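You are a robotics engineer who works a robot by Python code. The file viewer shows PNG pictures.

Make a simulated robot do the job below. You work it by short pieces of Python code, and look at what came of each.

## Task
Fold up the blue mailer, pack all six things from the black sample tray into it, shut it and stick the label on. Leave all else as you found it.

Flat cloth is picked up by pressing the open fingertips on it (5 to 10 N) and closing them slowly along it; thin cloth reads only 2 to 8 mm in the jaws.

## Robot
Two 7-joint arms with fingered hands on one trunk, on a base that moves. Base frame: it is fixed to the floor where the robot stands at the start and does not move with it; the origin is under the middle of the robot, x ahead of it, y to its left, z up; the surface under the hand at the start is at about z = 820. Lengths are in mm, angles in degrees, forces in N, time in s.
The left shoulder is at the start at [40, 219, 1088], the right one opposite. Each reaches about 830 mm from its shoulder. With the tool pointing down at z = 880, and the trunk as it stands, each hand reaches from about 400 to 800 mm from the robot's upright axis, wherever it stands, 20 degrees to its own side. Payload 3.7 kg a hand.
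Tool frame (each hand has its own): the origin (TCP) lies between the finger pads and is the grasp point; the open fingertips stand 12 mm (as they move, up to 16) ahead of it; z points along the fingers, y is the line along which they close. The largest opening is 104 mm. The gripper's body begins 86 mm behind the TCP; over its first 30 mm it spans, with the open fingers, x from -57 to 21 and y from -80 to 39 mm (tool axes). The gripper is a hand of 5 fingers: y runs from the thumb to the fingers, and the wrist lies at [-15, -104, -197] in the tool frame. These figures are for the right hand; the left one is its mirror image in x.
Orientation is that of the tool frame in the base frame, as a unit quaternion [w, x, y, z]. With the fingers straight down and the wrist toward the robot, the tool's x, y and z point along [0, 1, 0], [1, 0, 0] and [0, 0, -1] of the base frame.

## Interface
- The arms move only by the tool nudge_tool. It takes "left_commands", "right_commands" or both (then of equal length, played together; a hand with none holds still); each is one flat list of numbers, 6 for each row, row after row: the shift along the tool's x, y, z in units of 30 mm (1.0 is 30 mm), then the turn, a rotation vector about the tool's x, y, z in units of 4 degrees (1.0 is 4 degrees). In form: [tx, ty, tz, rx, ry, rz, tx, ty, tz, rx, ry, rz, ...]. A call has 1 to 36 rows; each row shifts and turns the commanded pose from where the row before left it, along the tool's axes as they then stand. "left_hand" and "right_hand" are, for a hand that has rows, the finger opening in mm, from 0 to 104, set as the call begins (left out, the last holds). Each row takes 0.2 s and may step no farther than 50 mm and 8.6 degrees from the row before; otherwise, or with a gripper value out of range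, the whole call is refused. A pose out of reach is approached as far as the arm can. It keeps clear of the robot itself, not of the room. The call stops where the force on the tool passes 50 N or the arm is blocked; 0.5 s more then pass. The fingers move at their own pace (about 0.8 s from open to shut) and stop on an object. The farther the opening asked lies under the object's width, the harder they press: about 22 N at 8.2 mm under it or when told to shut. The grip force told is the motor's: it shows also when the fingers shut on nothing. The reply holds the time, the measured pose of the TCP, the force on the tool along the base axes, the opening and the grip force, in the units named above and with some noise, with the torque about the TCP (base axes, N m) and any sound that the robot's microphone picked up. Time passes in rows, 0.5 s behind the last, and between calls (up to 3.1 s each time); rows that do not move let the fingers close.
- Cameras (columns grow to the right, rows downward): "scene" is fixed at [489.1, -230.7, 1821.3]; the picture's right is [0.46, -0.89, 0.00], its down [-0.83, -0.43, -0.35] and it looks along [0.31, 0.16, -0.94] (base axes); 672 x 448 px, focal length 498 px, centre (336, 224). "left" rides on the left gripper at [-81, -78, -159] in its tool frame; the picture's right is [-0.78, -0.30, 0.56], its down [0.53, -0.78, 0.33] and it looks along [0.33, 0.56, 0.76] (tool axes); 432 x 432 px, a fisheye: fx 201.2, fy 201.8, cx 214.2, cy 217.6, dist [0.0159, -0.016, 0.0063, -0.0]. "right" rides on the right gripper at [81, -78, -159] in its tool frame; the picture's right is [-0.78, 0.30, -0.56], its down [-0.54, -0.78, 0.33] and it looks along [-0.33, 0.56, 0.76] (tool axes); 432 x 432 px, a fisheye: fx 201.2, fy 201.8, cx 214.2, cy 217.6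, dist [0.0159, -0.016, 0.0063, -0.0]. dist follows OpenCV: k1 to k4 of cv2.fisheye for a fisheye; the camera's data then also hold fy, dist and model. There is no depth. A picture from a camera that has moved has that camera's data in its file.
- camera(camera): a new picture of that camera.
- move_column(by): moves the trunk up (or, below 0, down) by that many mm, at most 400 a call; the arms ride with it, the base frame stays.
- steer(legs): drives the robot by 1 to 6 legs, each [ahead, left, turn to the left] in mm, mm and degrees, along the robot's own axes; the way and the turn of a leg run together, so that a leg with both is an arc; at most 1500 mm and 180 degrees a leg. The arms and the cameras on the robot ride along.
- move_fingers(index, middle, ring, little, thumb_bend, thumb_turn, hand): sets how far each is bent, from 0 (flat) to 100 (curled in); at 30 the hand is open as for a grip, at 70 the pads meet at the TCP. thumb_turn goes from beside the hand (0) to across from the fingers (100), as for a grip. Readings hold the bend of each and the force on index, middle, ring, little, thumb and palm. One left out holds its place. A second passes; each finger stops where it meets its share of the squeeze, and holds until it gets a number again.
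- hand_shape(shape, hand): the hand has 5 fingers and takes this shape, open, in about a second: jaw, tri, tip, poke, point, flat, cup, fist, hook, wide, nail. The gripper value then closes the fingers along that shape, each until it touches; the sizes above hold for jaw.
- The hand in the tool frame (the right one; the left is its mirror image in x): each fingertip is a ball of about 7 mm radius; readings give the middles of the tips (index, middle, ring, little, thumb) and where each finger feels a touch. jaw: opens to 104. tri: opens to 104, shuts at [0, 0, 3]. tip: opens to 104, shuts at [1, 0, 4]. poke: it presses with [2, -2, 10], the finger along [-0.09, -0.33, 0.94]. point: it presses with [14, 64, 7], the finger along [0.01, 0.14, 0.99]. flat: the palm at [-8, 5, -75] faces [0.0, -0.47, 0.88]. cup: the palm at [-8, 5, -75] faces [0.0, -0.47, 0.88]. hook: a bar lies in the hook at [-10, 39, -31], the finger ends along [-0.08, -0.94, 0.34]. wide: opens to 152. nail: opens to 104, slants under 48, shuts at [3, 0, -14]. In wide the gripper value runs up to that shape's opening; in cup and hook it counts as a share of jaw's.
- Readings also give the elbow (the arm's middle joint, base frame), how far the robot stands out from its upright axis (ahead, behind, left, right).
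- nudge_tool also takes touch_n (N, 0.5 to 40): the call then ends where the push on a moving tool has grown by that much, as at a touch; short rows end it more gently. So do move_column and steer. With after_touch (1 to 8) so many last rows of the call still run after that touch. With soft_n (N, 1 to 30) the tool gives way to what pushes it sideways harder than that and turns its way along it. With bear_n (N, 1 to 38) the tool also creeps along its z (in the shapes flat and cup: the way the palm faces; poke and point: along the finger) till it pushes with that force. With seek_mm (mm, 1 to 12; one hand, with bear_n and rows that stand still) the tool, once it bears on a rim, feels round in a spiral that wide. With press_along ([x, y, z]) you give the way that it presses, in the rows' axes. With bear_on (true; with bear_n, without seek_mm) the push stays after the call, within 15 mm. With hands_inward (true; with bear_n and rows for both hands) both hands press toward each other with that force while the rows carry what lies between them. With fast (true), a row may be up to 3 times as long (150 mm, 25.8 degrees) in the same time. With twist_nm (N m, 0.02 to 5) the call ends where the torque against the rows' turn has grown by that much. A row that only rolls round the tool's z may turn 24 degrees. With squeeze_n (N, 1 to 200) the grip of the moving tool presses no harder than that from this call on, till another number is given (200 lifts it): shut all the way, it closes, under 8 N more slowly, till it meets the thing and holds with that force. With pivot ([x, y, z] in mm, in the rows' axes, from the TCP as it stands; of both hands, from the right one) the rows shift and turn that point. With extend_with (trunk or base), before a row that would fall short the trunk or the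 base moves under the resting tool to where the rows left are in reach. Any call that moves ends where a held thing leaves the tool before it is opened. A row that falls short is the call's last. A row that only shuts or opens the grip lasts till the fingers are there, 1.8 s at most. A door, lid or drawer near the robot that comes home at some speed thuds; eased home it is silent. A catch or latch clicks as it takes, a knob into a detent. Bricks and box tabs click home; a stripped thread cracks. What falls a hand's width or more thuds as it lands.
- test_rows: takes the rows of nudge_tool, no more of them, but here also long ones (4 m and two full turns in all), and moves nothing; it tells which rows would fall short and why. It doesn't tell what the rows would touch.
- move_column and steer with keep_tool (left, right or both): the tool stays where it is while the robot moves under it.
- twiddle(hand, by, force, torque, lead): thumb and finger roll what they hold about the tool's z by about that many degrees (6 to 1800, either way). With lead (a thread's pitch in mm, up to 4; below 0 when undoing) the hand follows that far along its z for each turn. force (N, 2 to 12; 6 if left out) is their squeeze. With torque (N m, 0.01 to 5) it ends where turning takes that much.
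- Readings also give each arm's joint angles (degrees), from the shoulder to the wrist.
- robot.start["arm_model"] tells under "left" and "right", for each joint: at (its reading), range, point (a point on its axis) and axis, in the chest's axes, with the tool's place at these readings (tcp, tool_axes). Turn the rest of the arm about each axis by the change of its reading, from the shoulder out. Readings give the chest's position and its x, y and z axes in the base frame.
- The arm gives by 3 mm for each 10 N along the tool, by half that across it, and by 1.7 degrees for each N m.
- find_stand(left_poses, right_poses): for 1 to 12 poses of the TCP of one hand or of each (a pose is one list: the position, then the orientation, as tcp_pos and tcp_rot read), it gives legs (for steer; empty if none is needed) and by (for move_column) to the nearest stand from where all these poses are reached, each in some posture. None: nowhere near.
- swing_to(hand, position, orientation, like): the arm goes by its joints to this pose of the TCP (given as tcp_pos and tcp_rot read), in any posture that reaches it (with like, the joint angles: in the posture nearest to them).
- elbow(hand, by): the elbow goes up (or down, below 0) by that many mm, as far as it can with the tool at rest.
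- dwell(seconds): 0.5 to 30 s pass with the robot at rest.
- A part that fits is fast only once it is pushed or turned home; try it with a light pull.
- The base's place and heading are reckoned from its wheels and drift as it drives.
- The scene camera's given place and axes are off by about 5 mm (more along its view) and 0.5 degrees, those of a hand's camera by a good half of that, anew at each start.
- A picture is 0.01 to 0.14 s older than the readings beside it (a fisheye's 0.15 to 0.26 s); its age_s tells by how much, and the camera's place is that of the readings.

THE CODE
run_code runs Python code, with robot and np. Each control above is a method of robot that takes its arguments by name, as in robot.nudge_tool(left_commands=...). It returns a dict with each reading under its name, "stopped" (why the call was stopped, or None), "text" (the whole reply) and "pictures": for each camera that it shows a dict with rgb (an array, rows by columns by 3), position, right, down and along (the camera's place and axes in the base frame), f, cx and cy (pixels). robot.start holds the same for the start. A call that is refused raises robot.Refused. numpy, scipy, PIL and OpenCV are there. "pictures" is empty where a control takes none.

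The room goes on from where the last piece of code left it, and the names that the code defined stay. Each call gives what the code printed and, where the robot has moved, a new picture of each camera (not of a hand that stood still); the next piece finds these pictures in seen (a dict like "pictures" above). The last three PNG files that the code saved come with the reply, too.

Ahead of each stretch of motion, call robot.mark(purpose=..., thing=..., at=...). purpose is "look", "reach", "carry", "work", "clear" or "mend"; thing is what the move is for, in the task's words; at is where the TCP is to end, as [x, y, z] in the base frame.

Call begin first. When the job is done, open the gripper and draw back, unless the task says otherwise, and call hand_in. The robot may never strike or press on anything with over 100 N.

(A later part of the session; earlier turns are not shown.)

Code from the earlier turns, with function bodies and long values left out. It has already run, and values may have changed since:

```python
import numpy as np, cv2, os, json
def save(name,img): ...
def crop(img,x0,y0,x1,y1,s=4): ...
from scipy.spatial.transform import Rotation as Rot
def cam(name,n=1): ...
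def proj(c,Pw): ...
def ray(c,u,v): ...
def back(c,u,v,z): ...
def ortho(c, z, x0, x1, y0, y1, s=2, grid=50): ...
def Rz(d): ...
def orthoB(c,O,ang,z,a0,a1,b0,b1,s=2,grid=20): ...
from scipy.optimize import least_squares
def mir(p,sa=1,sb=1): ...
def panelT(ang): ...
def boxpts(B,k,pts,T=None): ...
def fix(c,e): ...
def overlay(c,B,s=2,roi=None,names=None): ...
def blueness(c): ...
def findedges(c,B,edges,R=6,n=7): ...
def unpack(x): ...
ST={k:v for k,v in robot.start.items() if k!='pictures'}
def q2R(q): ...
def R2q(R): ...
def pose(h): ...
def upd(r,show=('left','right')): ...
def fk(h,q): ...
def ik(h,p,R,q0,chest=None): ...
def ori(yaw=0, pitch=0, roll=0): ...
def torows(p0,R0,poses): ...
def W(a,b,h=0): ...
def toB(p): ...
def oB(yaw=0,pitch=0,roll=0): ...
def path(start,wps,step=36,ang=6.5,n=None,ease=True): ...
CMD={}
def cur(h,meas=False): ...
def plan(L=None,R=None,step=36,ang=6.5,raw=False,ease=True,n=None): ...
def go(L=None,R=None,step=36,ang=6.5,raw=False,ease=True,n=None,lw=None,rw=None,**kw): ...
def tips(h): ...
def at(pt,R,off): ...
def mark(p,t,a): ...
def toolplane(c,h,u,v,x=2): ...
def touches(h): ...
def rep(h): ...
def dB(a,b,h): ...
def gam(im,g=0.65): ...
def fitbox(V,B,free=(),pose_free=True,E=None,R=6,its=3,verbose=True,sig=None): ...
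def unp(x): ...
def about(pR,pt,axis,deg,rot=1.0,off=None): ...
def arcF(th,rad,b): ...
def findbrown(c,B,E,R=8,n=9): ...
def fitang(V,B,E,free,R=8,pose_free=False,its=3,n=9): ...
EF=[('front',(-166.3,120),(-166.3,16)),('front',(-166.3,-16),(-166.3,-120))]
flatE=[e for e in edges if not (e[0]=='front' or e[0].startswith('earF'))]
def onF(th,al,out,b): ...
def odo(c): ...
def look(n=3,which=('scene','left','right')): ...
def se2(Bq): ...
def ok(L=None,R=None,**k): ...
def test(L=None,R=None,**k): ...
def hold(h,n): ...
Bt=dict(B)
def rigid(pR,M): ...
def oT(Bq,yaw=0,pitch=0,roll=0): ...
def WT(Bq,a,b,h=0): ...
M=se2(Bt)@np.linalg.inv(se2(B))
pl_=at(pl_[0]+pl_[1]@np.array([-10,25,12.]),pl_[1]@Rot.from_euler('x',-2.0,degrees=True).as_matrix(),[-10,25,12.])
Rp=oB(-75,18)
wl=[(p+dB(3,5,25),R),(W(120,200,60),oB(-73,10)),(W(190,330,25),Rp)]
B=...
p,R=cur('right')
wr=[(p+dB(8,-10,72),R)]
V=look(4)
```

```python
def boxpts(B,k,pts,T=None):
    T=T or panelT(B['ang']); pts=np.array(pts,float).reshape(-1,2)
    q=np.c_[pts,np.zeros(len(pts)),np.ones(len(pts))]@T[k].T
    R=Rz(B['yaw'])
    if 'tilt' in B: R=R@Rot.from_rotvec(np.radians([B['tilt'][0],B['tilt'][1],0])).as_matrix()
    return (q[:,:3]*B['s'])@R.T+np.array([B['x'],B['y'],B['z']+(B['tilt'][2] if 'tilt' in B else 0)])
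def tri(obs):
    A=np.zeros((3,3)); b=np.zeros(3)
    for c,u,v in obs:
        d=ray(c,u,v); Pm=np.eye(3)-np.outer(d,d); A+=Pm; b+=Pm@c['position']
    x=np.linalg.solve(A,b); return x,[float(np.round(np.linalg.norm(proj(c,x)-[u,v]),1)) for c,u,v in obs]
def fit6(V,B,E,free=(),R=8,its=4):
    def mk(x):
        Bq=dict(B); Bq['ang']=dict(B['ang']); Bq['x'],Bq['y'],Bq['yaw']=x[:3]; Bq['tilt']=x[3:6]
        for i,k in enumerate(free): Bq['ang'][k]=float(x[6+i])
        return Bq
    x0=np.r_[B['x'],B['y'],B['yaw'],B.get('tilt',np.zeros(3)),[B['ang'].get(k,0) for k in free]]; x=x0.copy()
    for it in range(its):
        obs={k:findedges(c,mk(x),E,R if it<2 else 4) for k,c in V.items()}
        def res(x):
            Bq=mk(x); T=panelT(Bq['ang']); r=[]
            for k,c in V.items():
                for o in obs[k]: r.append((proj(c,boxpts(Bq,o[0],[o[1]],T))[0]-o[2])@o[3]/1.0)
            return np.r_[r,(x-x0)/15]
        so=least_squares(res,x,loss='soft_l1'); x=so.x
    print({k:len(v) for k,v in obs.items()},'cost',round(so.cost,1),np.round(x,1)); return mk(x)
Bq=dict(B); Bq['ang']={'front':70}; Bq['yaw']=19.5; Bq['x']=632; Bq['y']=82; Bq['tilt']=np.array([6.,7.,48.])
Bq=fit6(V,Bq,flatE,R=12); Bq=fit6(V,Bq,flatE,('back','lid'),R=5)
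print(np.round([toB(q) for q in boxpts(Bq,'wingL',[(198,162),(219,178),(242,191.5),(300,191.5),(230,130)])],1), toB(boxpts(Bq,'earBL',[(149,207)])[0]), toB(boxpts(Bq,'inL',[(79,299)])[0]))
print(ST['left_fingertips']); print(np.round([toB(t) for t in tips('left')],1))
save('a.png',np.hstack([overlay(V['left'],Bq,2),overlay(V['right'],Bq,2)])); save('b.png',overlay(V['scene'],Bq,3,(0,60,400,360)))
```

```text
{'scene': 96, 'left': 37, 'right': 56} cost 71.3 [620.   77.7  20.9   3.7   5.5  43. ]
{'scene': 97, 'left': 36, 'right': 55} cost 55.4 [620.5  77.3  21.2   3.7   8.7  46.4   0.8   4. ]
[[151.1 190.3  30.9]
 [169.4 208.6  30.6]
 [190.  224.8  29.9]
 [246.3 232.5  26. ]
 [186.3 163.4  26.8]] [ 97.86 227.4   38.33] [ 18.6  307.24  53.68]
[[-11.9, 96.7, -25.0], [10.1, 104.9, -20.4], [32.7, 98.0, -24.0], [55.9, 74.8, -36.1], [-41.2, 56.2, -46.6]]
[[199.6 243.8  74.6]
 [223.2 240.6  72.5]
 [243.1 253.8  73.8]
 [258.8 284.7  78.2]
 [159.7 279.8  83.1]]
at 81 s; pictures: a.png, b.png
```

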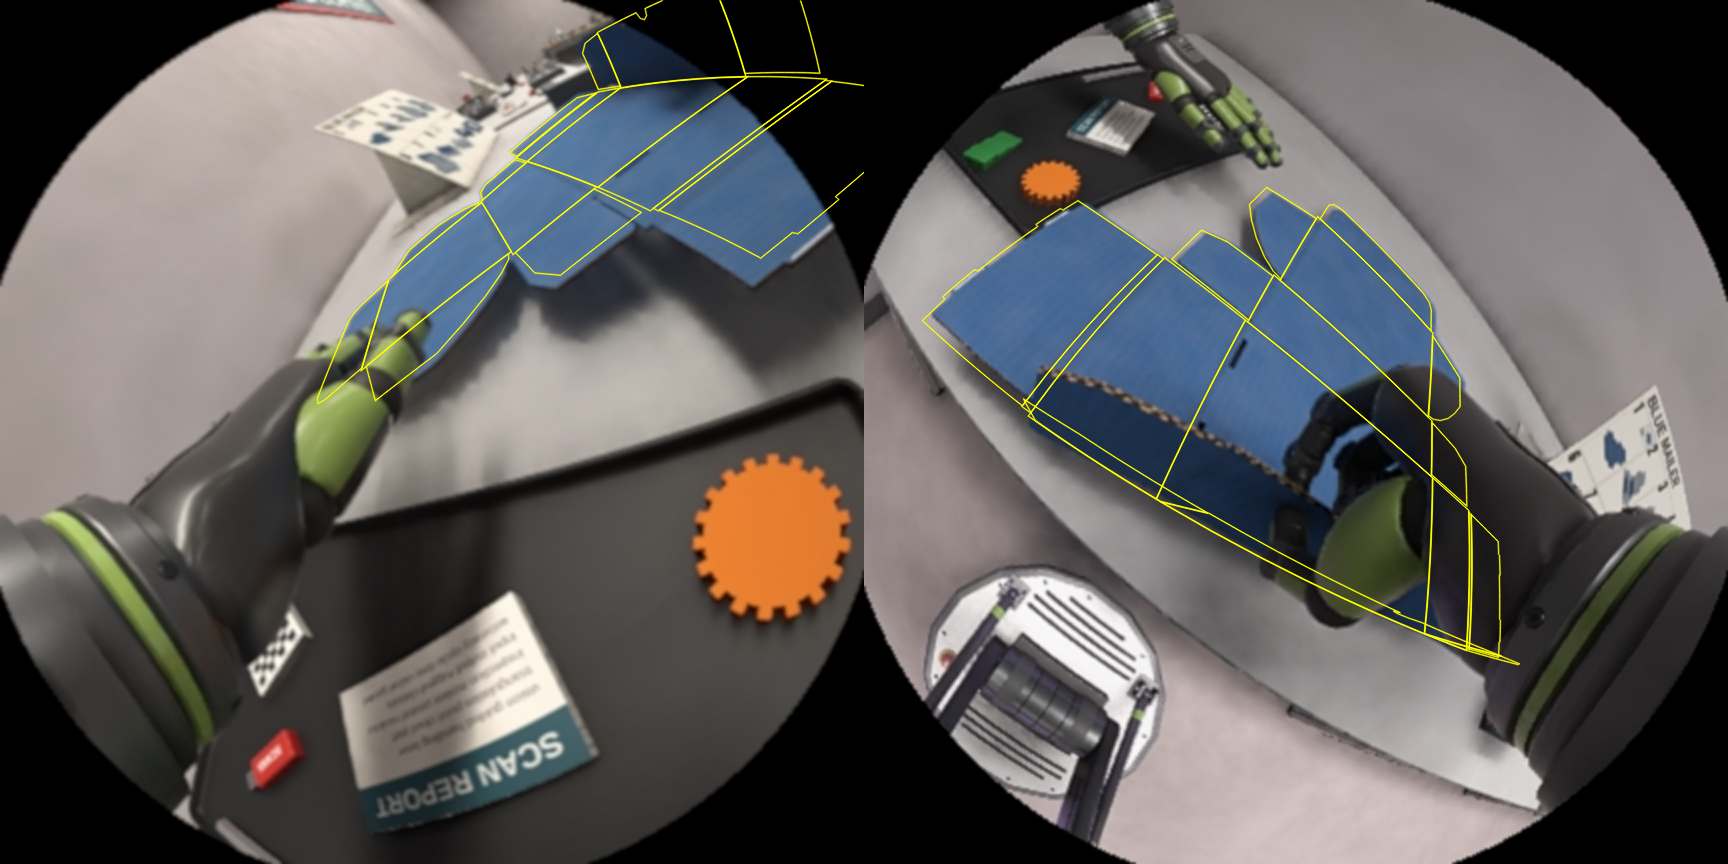

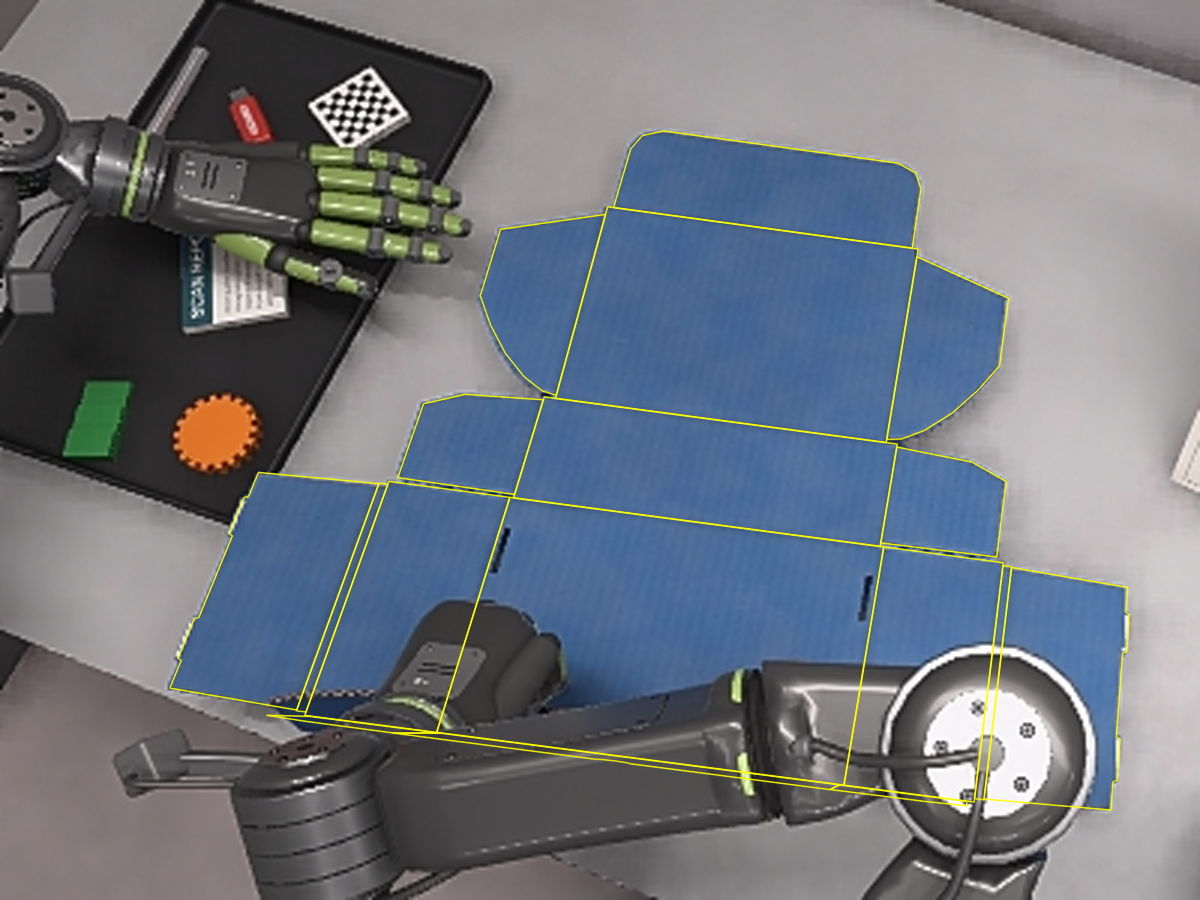

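```python
p,R=cur('right'); wr=[(p+np.array([-4,3,28.]),Rz(-12)@R)]
assert ok(R=wr,step=8,ang=2)
mark('work','the blue mailer',wr[0][0])
r=go(R=wr,step=8,ang=2); rep('right')
V=look(4)
Bq['yaw']=11; Bq['x']=632; Bq['y']=62; Bq['tilt']=np.array([5.,10.,58.]); Bq['ang']={'front':80}
Bq=fit6({'scene':V['scene']},Bq,flatE,R=14)
save('a.png',np.hstack([overlay(V['left'],Bq,2),overlay(V['right'],Bq,2)])); save('b.png',overlay(V['scene'],Bq,3,(0,60,400,360)))
```

```text
8 rows: every row is in reach
t 82.8 stopped: None | right joints allow a turn about the tool's z of: [310.0, -90.0]
  right pos [524.7, 128.7, 969.2] F [0.8, -0.1, -1.6] M [0.05, 0.02, 0.02] w 0.1 ff [10.1, 0.0, 0.0, 0.0, 9.8, 0.0] gf 10.2
   right rows 8 box [-100.2   78.   146.3] err [-1.8  0.8 -1.7] 0.4
  tips [[-95.5, 83.5, 159.0], [-109.9, 81.8, 161.9]] tool [5.9, 3.5, -12.9] [2.9, -10.8, -15.1]
   right_touch: [[1.9, -1.7, -9.2], -, -, -, [6.9, -5.9, -10.7]]
    finger 0 box [-101.2   80.   155.6]
    finger 4 box [-104.9   85.4  157.3]
{'scene': 29} cost 16.3 [651.4  90.8  12.    6.5  14.9  48.6]
at 83 s; pictures: scene, right, a.png, b.png
```

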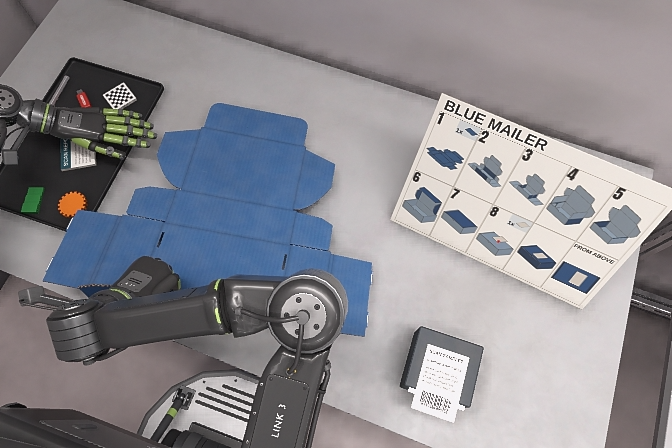

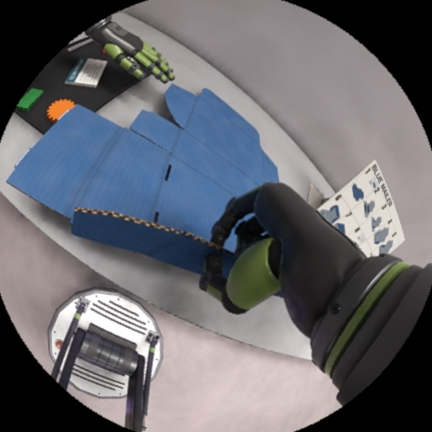

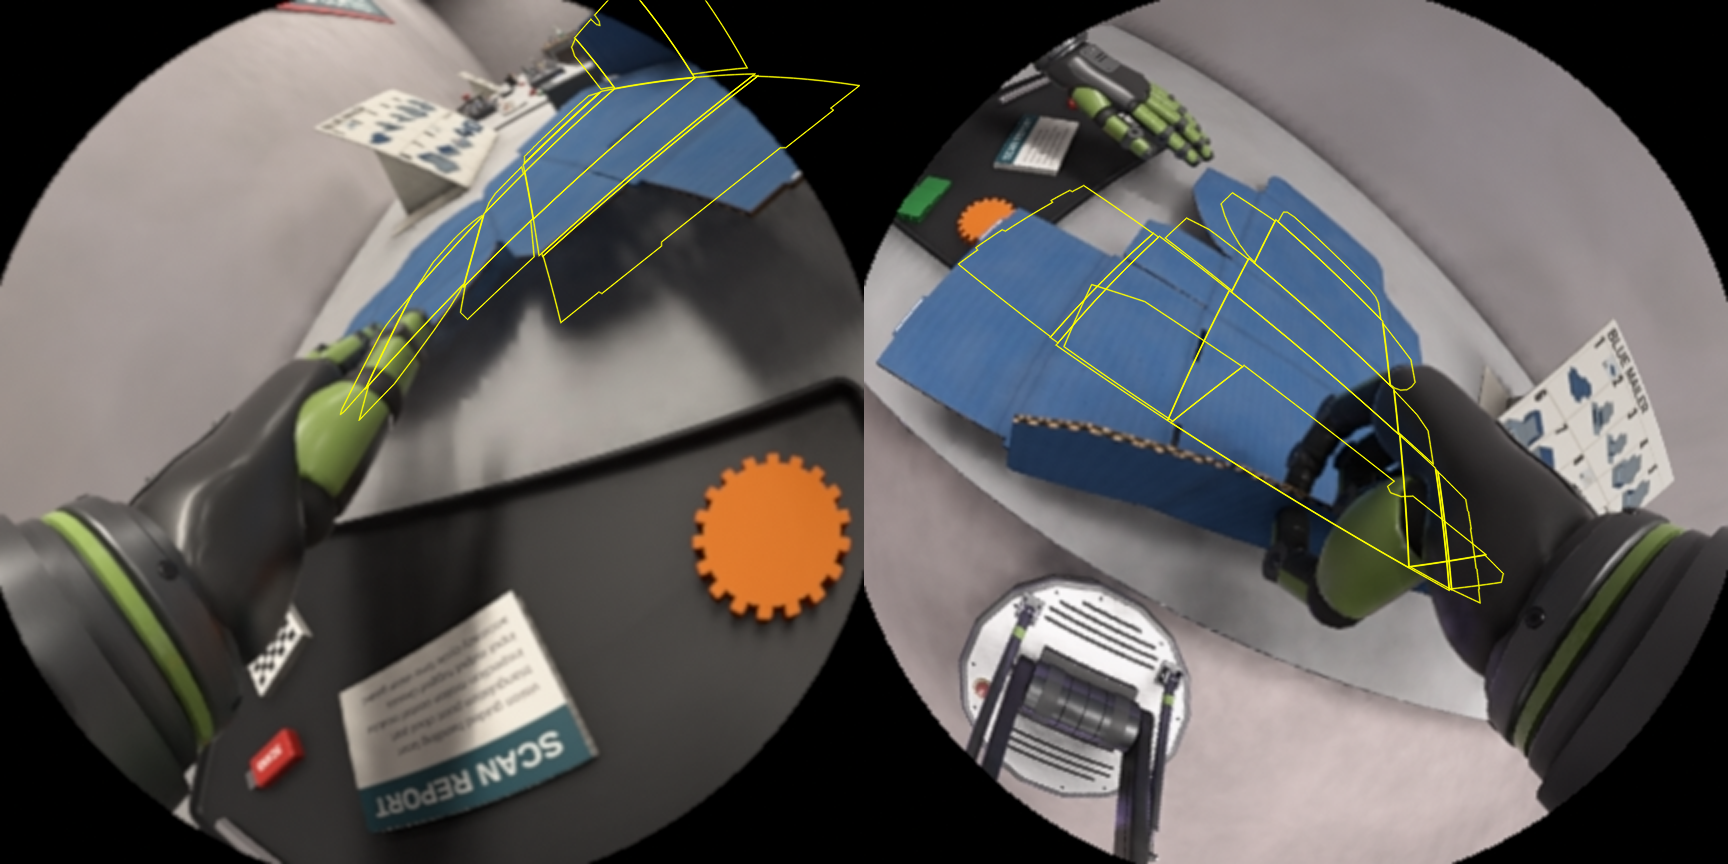

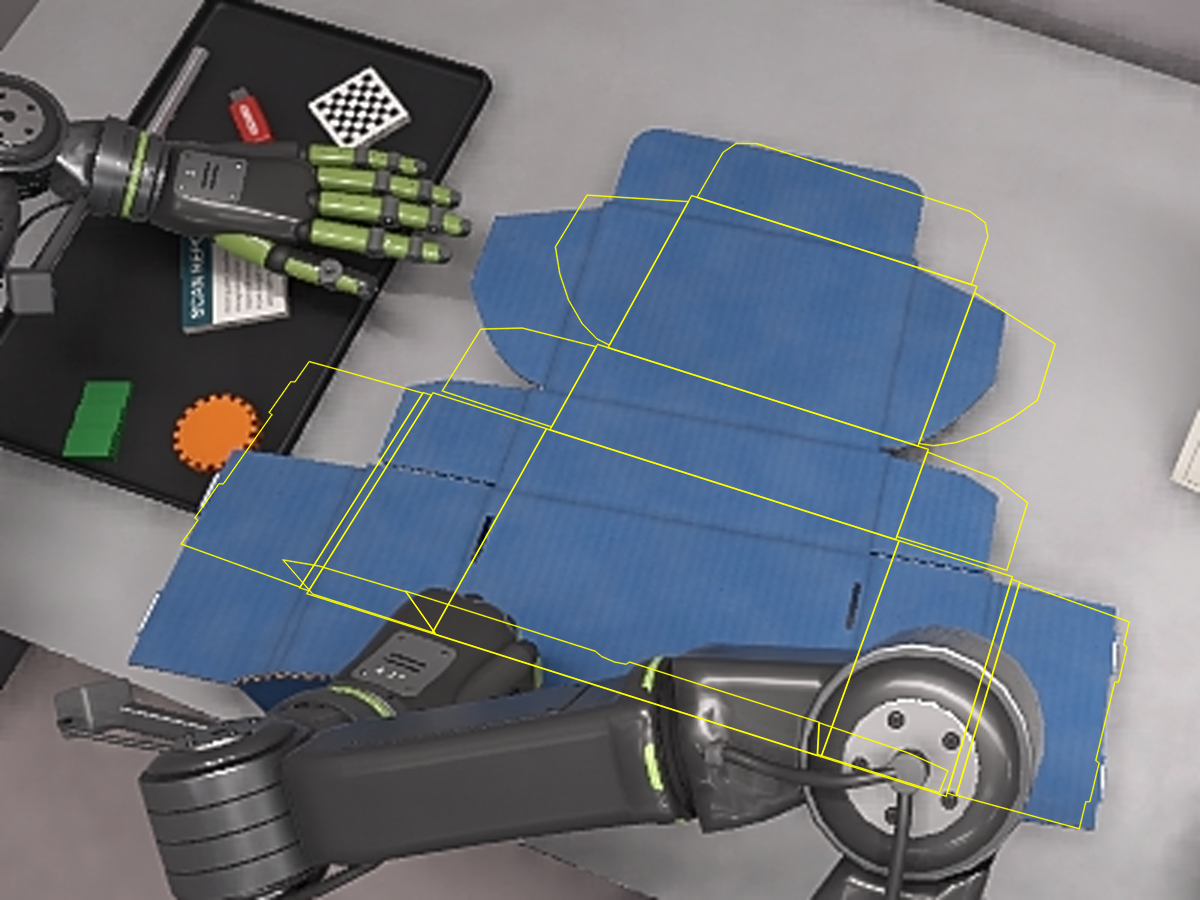

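```python
obsP={('wingL',(300.5,191.5)):dict(scene=(497/3,60+216/3),right=((1207-864)/2,170/2)),
('inL',(79,299)):dict(scene=(233/3,60+450/3),right=((1018-864)/2,209/2),left=(752/2,213/2)),
('inL',(-79,299)):dict(scene=(130/3,60+663/3),right=((878-864)/2,363/2)),
('earBL',(149,207)):dict(scene=(404/3,60+388/3),right=((1150-864)/2,219/2),left=(538/2,257/2)),
('wingR',(300.5,-191.5)):dict(scene=(1005/3,60+313/3)),
('inR',(79,-299)):dict(scene=(1116/3,60+608/3)),('inR',(-79,-299)):dict(scene=(1092/3,60+829/3)),
('lid',(333,118.5)):dict(scene=(604/3,60+200/3)),('lid',(333,-118.5)):dict(scene=(917/3,60+262/3)),
('back',(167.5,120)):dict(scene=(545/3,60+387/3),left=(500/2,243/2)),('back',(167.5,-120)):dict(scene=(882/3,60+450/3)),
('floor',(85.3,129)):dict(scene=(495/3,60+485/3),left=(592/2,172/2)),('floor',(85.3,-129)):dict(scene=(870/3,60+552/3))}
def fitpts(V,B,obsP,free=(),six=True,pose_free=True,sig=20):
    def mk(x):
        Bq=dict(B); Bq['ang']=dict(B['ang'])
        if pose_free: Bq['x'],Bq['y'],Bq['yaw']=x[:3]
        if six: Bq['tilt']=x[3:6]
        for i,k in enumerate(free): Bq['ang'][k]=float(x[6+i])
        return Bq
    x0=np.r_[B['x'],B['y'],B['yaw'],B.get('tilt',np.zeros(3)),[B['ang'].get(k,0) for k in free]]
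    def res(x):
        Bq=mk(x); T=panelT(Bq['ang']); r=[]
        for (k,m),o in obsP.items():
            for cn,uv in o.items(): r+=list(proj(V[cn],boxpts(Bq,k,[m],T))[0]-np.array(uv)+0.3)
        return np.r_[r,(x-x0)/sig]
    so=least_squares(res,x0,loss='soft_l1'); print('cost',round(so.cost,1),np.round(so.x,1)); return mk(so.x)
Bq['yaw']=20; Bq['x']=620; Bq['y']=77; Bq['tilt']=np.array([6.,10.,55.])
Bq=fitpts(V,Bq,obsP,('back','lid','outL','outR'))
print(np.round([toB(q) for q in boxpts(Bq,'wingL',[(198,162),(219,178),(242,191.5),(300,191.5),(230,130),(280,130)])],1), toB(boxpts(Bq,'earBL',[(149,207)])[0]), toB(boxpts(Bq,'earBL',[(161,181)])[0]))
save('a.png',np.hstack([overlay(V['left'],Bq,2),overlay(V['right'],Bq,2)]))
```

```text
cost 19.2 [614.7  84.8  19.5   6.6  12.4  60.2   4.7   1.8   0.1   0.1]
[[152.7 193.7  46.5]
 [171.6 211.4  46.1]
 [192.7 227.   45.3]
 [249.  233.   39.4]
 [186.7 166.   39.6]
 [235.3 171.2  34.5]] [101.02 232.26  57.06] [115.03 208.29  52.57]
at 83 s; pictures: a.png
```

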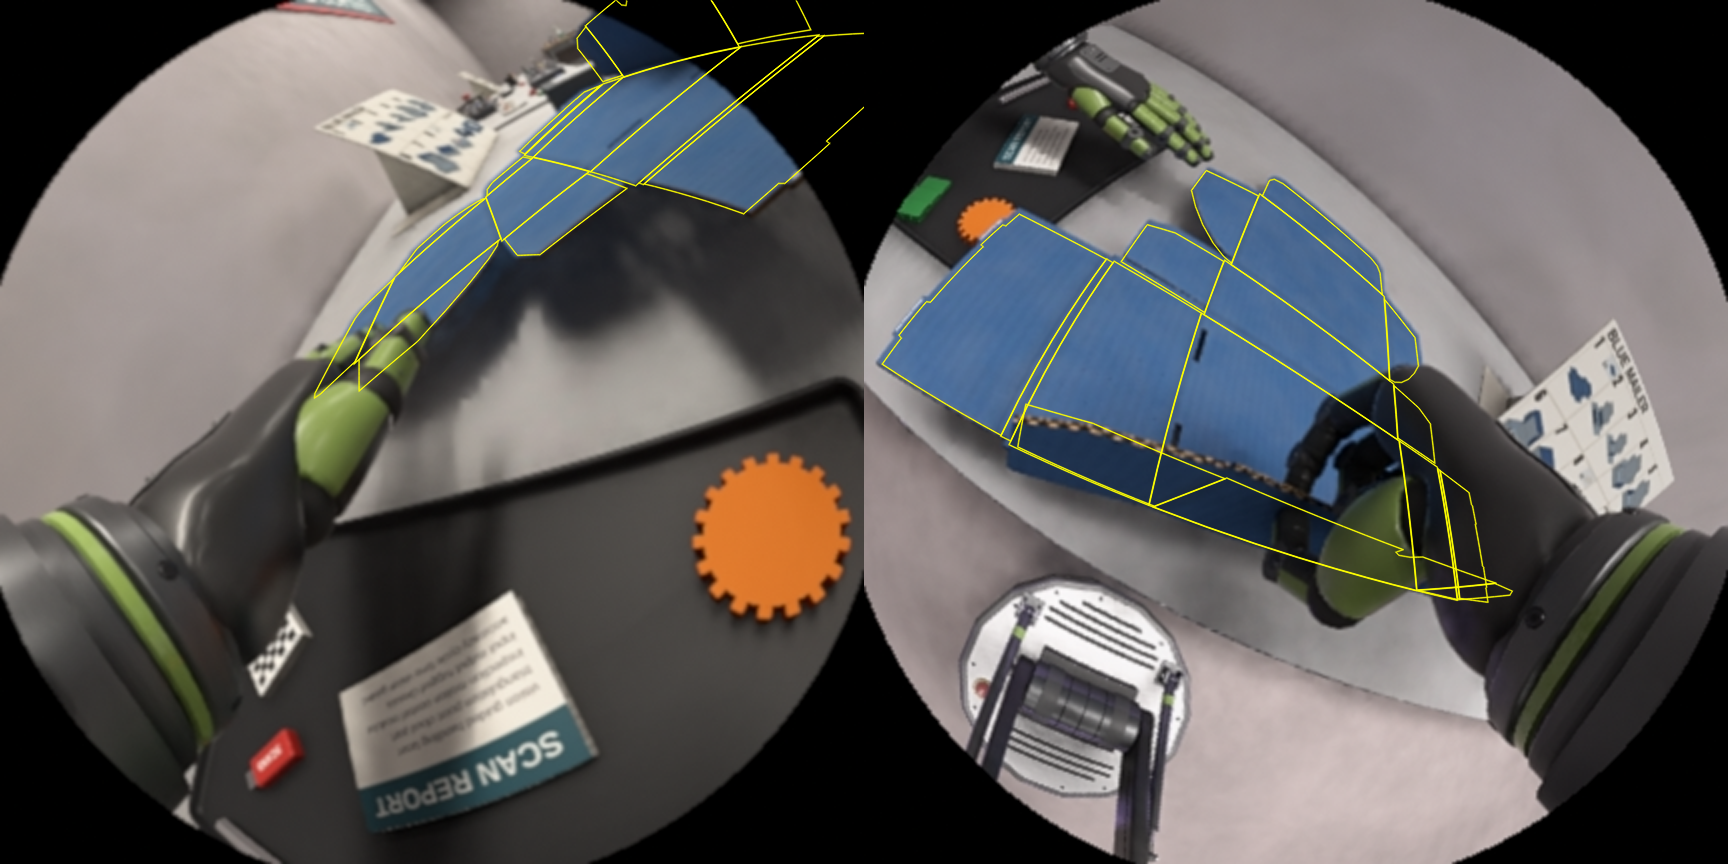

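```python
IXF=np.array([-11.9,96.7,-25.0]); CMD.pop('left',None)
Rp=oB(-75,18)
wl=[at(W(200,252,45),Rp,IXF),at(W(199,246,24),Rp,IXF),at(W(195,215,15),Rp,IXF),at(W(187,168,11),Rp,IXF)]
assert ok(L=wl,step=12)
mark('reach','back wall of the blue mailer',wl[-1][0])
r=go(L=wl,step=12,touch_n=4); rep('left'); print(r['left_elbow'])
V=look(4)
save('a.png',np.hstack([overlay(V['left'],Bq,2),overlay(V['right'],Bq,2)]))
```

```text
13 rows: every row is in reach
t 88.5 stopped: None | left joints allow a turn about the tool's z of: [30.0, -40.0]
  left pos [752.3, 363.5, 779.4] F [0.3, -0.1, 0.1] M [-0.03, -0.03, -0.05] w 0.0 ff [0.1, 0.0, 0.0, 0.0, 0.0, 0.0] gf 0.1
   left rows 13 box [175.4 254.  -43.5] err [-1.6  1.2 -0.9] 0.2
  tips [[186.0, 169.5, 10.0], [145.9, 205.5, 18.1]] tool [-11.9, 96.7, -25.0] [-41.2, 56.2, -46.6]
[398.6, 472.3, 971.0]
at 88 s; pictures: scene, left, a.png
```

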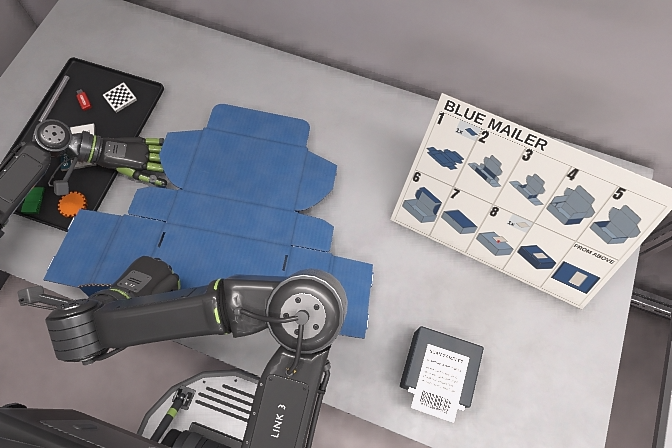

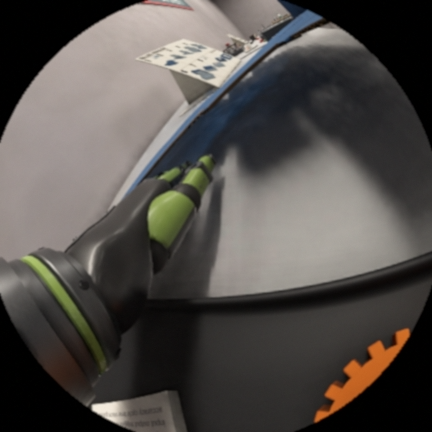

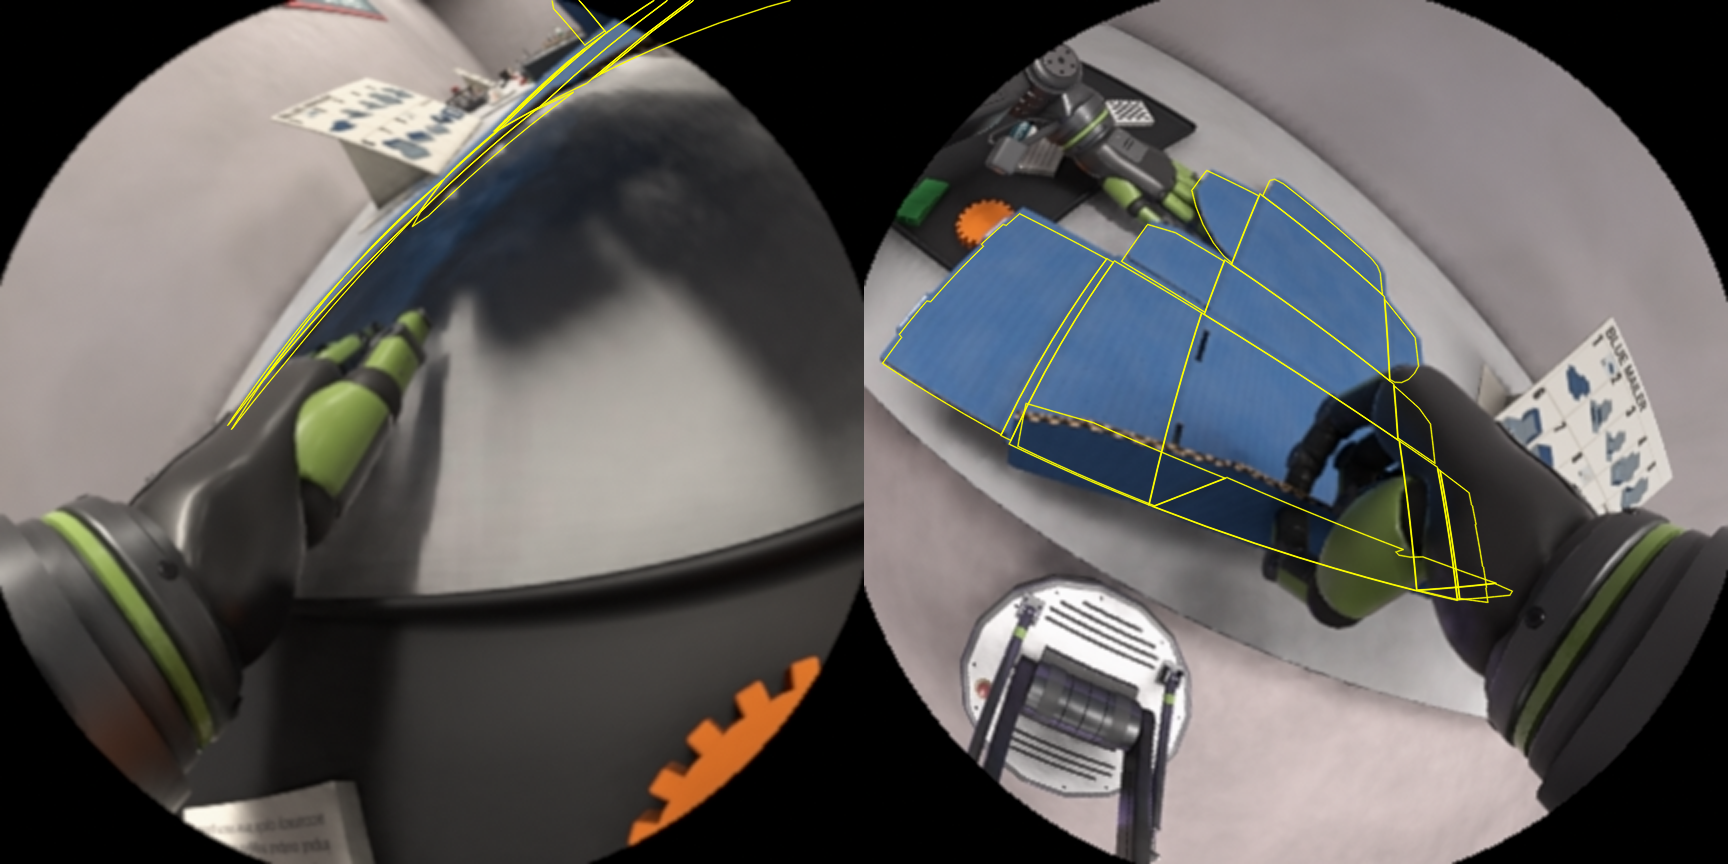

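```python
p,R=cur('right')
wr=[(W(-101,78,105),R),(W(-102,78,78),R),(W(-103,78,52),R)]
wl=[at(W(187,166,18),Rp,IXF),at(W(195,128,20),oB(-79,19),IXF),at(W(197,116,13),oB(-81,19),IXF)]
assert ok(L=wl,R=wr,step=10)
mark('work','the blue mailer',wr[-1][0])
r=go(L=wl,R=wr,step=10); rep('left'); rep('right')
V=look(4)
save('a.png',np.hstack([crop(V['left']['rgb'],0,0,432,432,2),crop(V['right']['rgb'],0,0,432,432,2)])); save('b.png',crop(V['scene']['rgb'],0,60,400,360,3))
```

```text
11 rows: every row is in reach
t 91.2 stopped: None | left joints allow a turn about the tool's z of: [10.0, -50.0] / right joints allow a turn about the tool's z of: [310.0, -90.0]
  left pos [784.0, 316.4, 779.8] F [0.8, -0.7, -1.4] M [0.07, -0.01, -0.04] w 0.0 ff [0.0, 0.7, 0.0, 0.1, 0.1, 0.1] gf 0.1
  right pos [519.1, 126.9, 875.3] F [-0.5, 1.3, 2.1] M [0.02, -0.1, -0.03] w 0.1 ff [10.9, 0.0, 0.0, 0.0, 10.6, 0.0] gf 10.4
   left rows 11 box [195.4 200.9 -43.1] err [-0.5  0.7 -1. ] 0.3
   right rows 11 box [-106.1   77.5   52.4] err [-2.9 -1.1  0.4] 0.5
  tips [[196.9, 116.8, 11.3], [160.4, 157.3, 19.4]] tool [-11.5, 96.6, -23.9] [-41.2, 56.2, -46.6]
   left_touch: [-, [8.6, 66.9, -68.6], -, -, -]
    finger 1 box [210.  162.2  43.7]
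  tips [[-101.4, 83.1, 65.1], [-116.1, 83.9, 66.7]] tool [5.9, 3.5, -12.9] [5.3, -11.3, -13.8]
   right_touch: [[8.1, -1.6, -8.2], -, -, -, [4.9, -6.2, -14.9]]
    finger 0 box [-106.5   85.8   60.6]
    finger 4 box [-111.    83.    67.5]
at 91 s; pictures: scene, right, left, a.png, b.png
```

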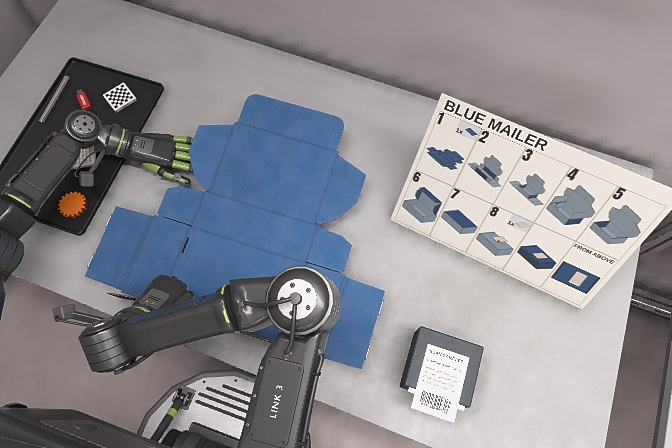

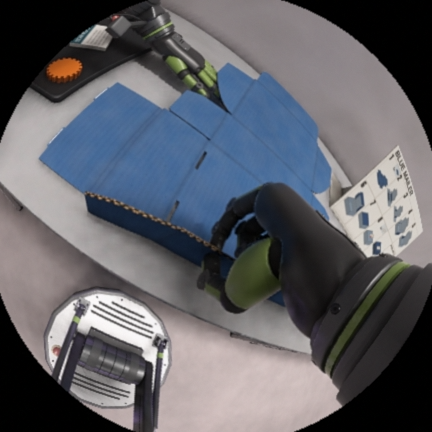

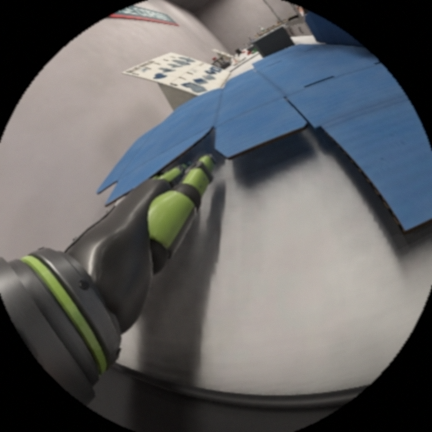

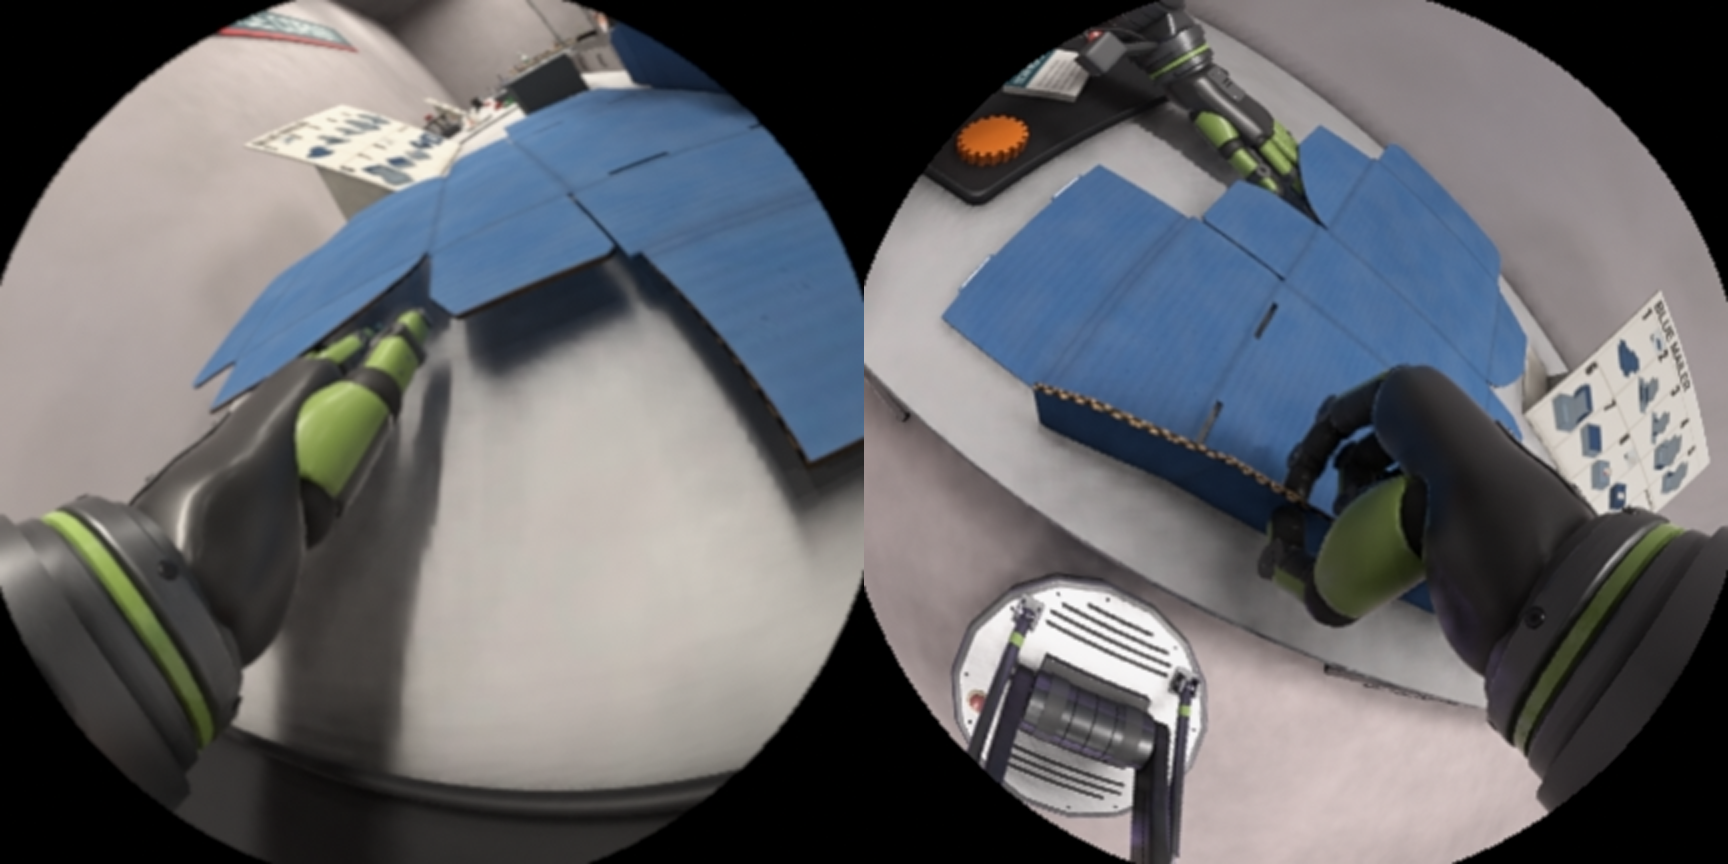

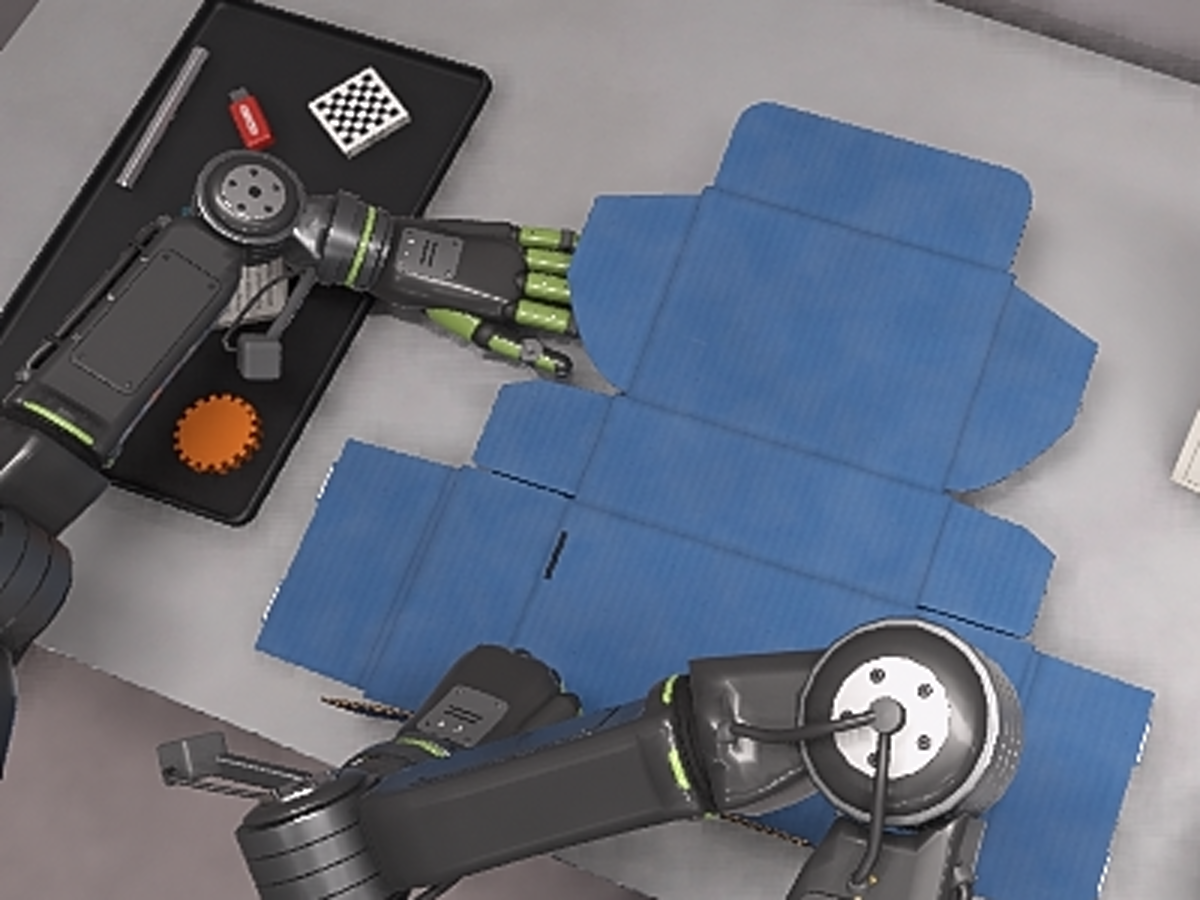

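```python
obsP={('wingL',(300.5,191.5)):dict(scene=(595/3,60+197/3),right=((1316-864)/2,124/2)),
('inL',(79,299)):dict(scene=(348/3,60+438/3),right=((1102-864)/2,164/2),left=(806/2,462/2)),
('inL',(-79,299)):dict(scene=(255/3,60+650/3),right=((942-864)/2,318/2)),
('earBL',(149,207)):dict(scene=(499/3,60+386/3),right=((1240-864)/2,180/2),left=(455/2,317/2)),
('wingR',(300.5,-191.5)):dict(scene=(1098/3,60+345/3)),
('inR',(79,-299)):dict(scene=(1154/3,60+694/3)),('inR',(-79,-299)):dict(scene=(361,367.5)),
('lid',(333,118.5)):dict(scene=(706/3,60+186/3)),('lid',(333,-118.5)):dict(scene=(1015/3,60+274/3)),
('back',(167.5,120)):dict(scene=(622/3,60+394/3),left=(428/2,254/2)),('back',(167.5,-120)):dict(scene=(947/3,60+491/3)),
('floor',(85.3,129)):dict(scene=(575/3,60+497/3),left=(569/2,194/2)),('floor',(85.3,-129)):dict(scene=(917/3,60+605/3))}
Bq['yaw']=10; Bq['x']=630; Bq['y']=60; Bq['tilt']=np.array([2.,-4.,8.])
Bq=fitpts(V,Bq,obsP,('back','lid','outL','outR','wingL'))
B=dict(B); B['x'],B['y'],B['yaw']=Bq['x'],Bq['y'],Bq['yaw']; B['ang']={'front':68,'earFL':-11,'earFR':-8}
p,R=cur('right'); print(toB(p))
mark('clear','front wall of the blue mailer',W(-80,20,100))
Rk=oB(78,30,-18); PK=np.array([2,-2,10.])
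w1=[(p,R),(p,R),(p+[0,0,14],R),(p+[2,-3,36],R)]+path((p+[2,-3,36],R),[(W(-75,10,100),oB(35,12,-8))],step=30)
w2=[at(W(-50,-75,60),oB(70,27,-16),PK),at(W(-48,-84,22),Rk,PK)]
pl=w1+path(w1[-1],w2)+path(w2[-1],[at(W(-48,-84,-2),Rk,PK)])
if ok(R=pl,raw=True):
    r=go(R=w1,raw=True,rw=44)
    mark('reach','hold down the blue mailer',W(-48,-84,10))
    r=upd(robot.hand_shape(shape='poke',hand='right'),('right',)); print(ST['right_fingertips'])
    r=go(R=w2); print(r['right_elbow'])
    V=look(3); save('a.png',np.hstack([overlay(V['left'],Bq,2),overlay(V['right'],Bq,2)]))
```

```text
cost 18.9 [616.6  63.9   9.8   1.   -5.7   3.9   2.1   1.5  -1.8  -0.8   5.1]
[-82.42  79.22  52.  ]
22 rows: right hand would fall short: row 12, 13, 14, 15, 16, 17, 18, 19, 20, 21, 22 (row 12: joint 4 at its end (1 is at the shoulder); short by 4.0 mm and 2.0 degrees; another posture of the arm reaches the last pose; with extend_with the robot looks for a place from which the rows are in reach)
at 91 s; pictures: scene
```

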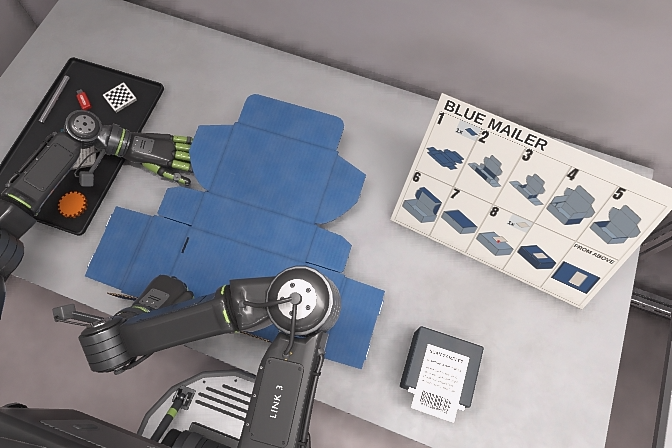

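```python
def wdist(h,pR):
    p,R=pR; w=p+R@np.array([15 if h=='left' else -15,-104,-197.]); cp,cR=np.array(ST['chest position']),np.array(ST['chest axes']).T
    s=cp+cR@np.array([37.9,219 if h=='left' else -219,0.7]); return round(float(np.linalg.norm(w-s))),np.round(toB(w)).tolist()
p,R=cur('right')
w1=[(p+dB(-5,0,0),R),(p+dB(-14,0,2),R),(p+dB(-18,0,16),R),(p+dB(-16,-2,38),R)]; w1+=path(w1[-1],[(W(-25,15,105),oB(35,8,-4))],step=34)
w2=[at(W(-22,-55,70),oB(68,22,-10),PK),at(W(-46,-84,22),Rk,PK)]
pl=w1+path(w1[-1],w2)+path(w2[-1],[at(W(-46,-84,-2),Rk,PK)])
print([wdist('right',q)[0] for q in pl])
if ok(R=pl,raw=True):
    r=go(R=w1,raw=True,rw=44)
    mark('reach','hold down the blue mailer',W(-46,-84,10))
    r=upd(robot.hand_shape(shape='poke',hand='right'),('right',)); print(ST['right_fingertips'])
    r=go(R=w2); print(r['right_elbow'])
    V=look(3); save('a.png',np.hstack([overlay(V['left'],Bq,2),overlay(V['right'],Bq,2)]))
```

```text
[332, 327, 325, 325, 317, 305, 294, 285, 279, 276, 276, 268, 258, 252, 251, 253, 258, 258, 259, 263, 268, 274]
22 rows: every row is in reach
t 93.9 stopped: None | right joints allow a turn about the tool's z of: [320.0, -40.0]
  right pos [586.7, 73.5, 927.5] F [-0.7, 0.4, -0.3] M [0.0, -0.01, -0.02] w 43.4 ff [0.0, 0.1, 0.0, 0.0, 0.0, 0.0] gf 0.1
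   right rows 11 box [-27.9  14.5 104.6] err [-2.7 -1.  -0.4] 0.5
t 95.5 stopped: None | 
  right pos [586.6, 73.8, 927.6] F [0.1, 0.3, -0.3] M [-0.02, 0.01, 0.0] w 0.0 ff [0.1, 0.0, 0.0, 0.0, 0.0, 0.0] gf 0.0
[[1.3, 6.3, 4.3], [-9.3, -4.2, -42.1], [-25.5, -6.5, -50.9], [-39.3, -8.5, -55.8], [8.5, 0.0, -38.8]]
t 98.2 stopped: None | right joints allow a turn about the tool's z of: [0.0, -30.0]
  right pos [583.3, -31.4, 853.6] F [0.9, 0.1, 0.4] M [0.0, 0.02, 0.01] w 0.0 ff [0.1, 0.0, 0.0, 0.1, 0.1, 0.0] gf 0.1
   right rows 9 box [-49.  -88.3  30.7] err [-0.9 -1.5 -1.1] 0.4
[448.9, -484.1, 1057.6]
at 98 s; pictures: scene, right, a.png
```

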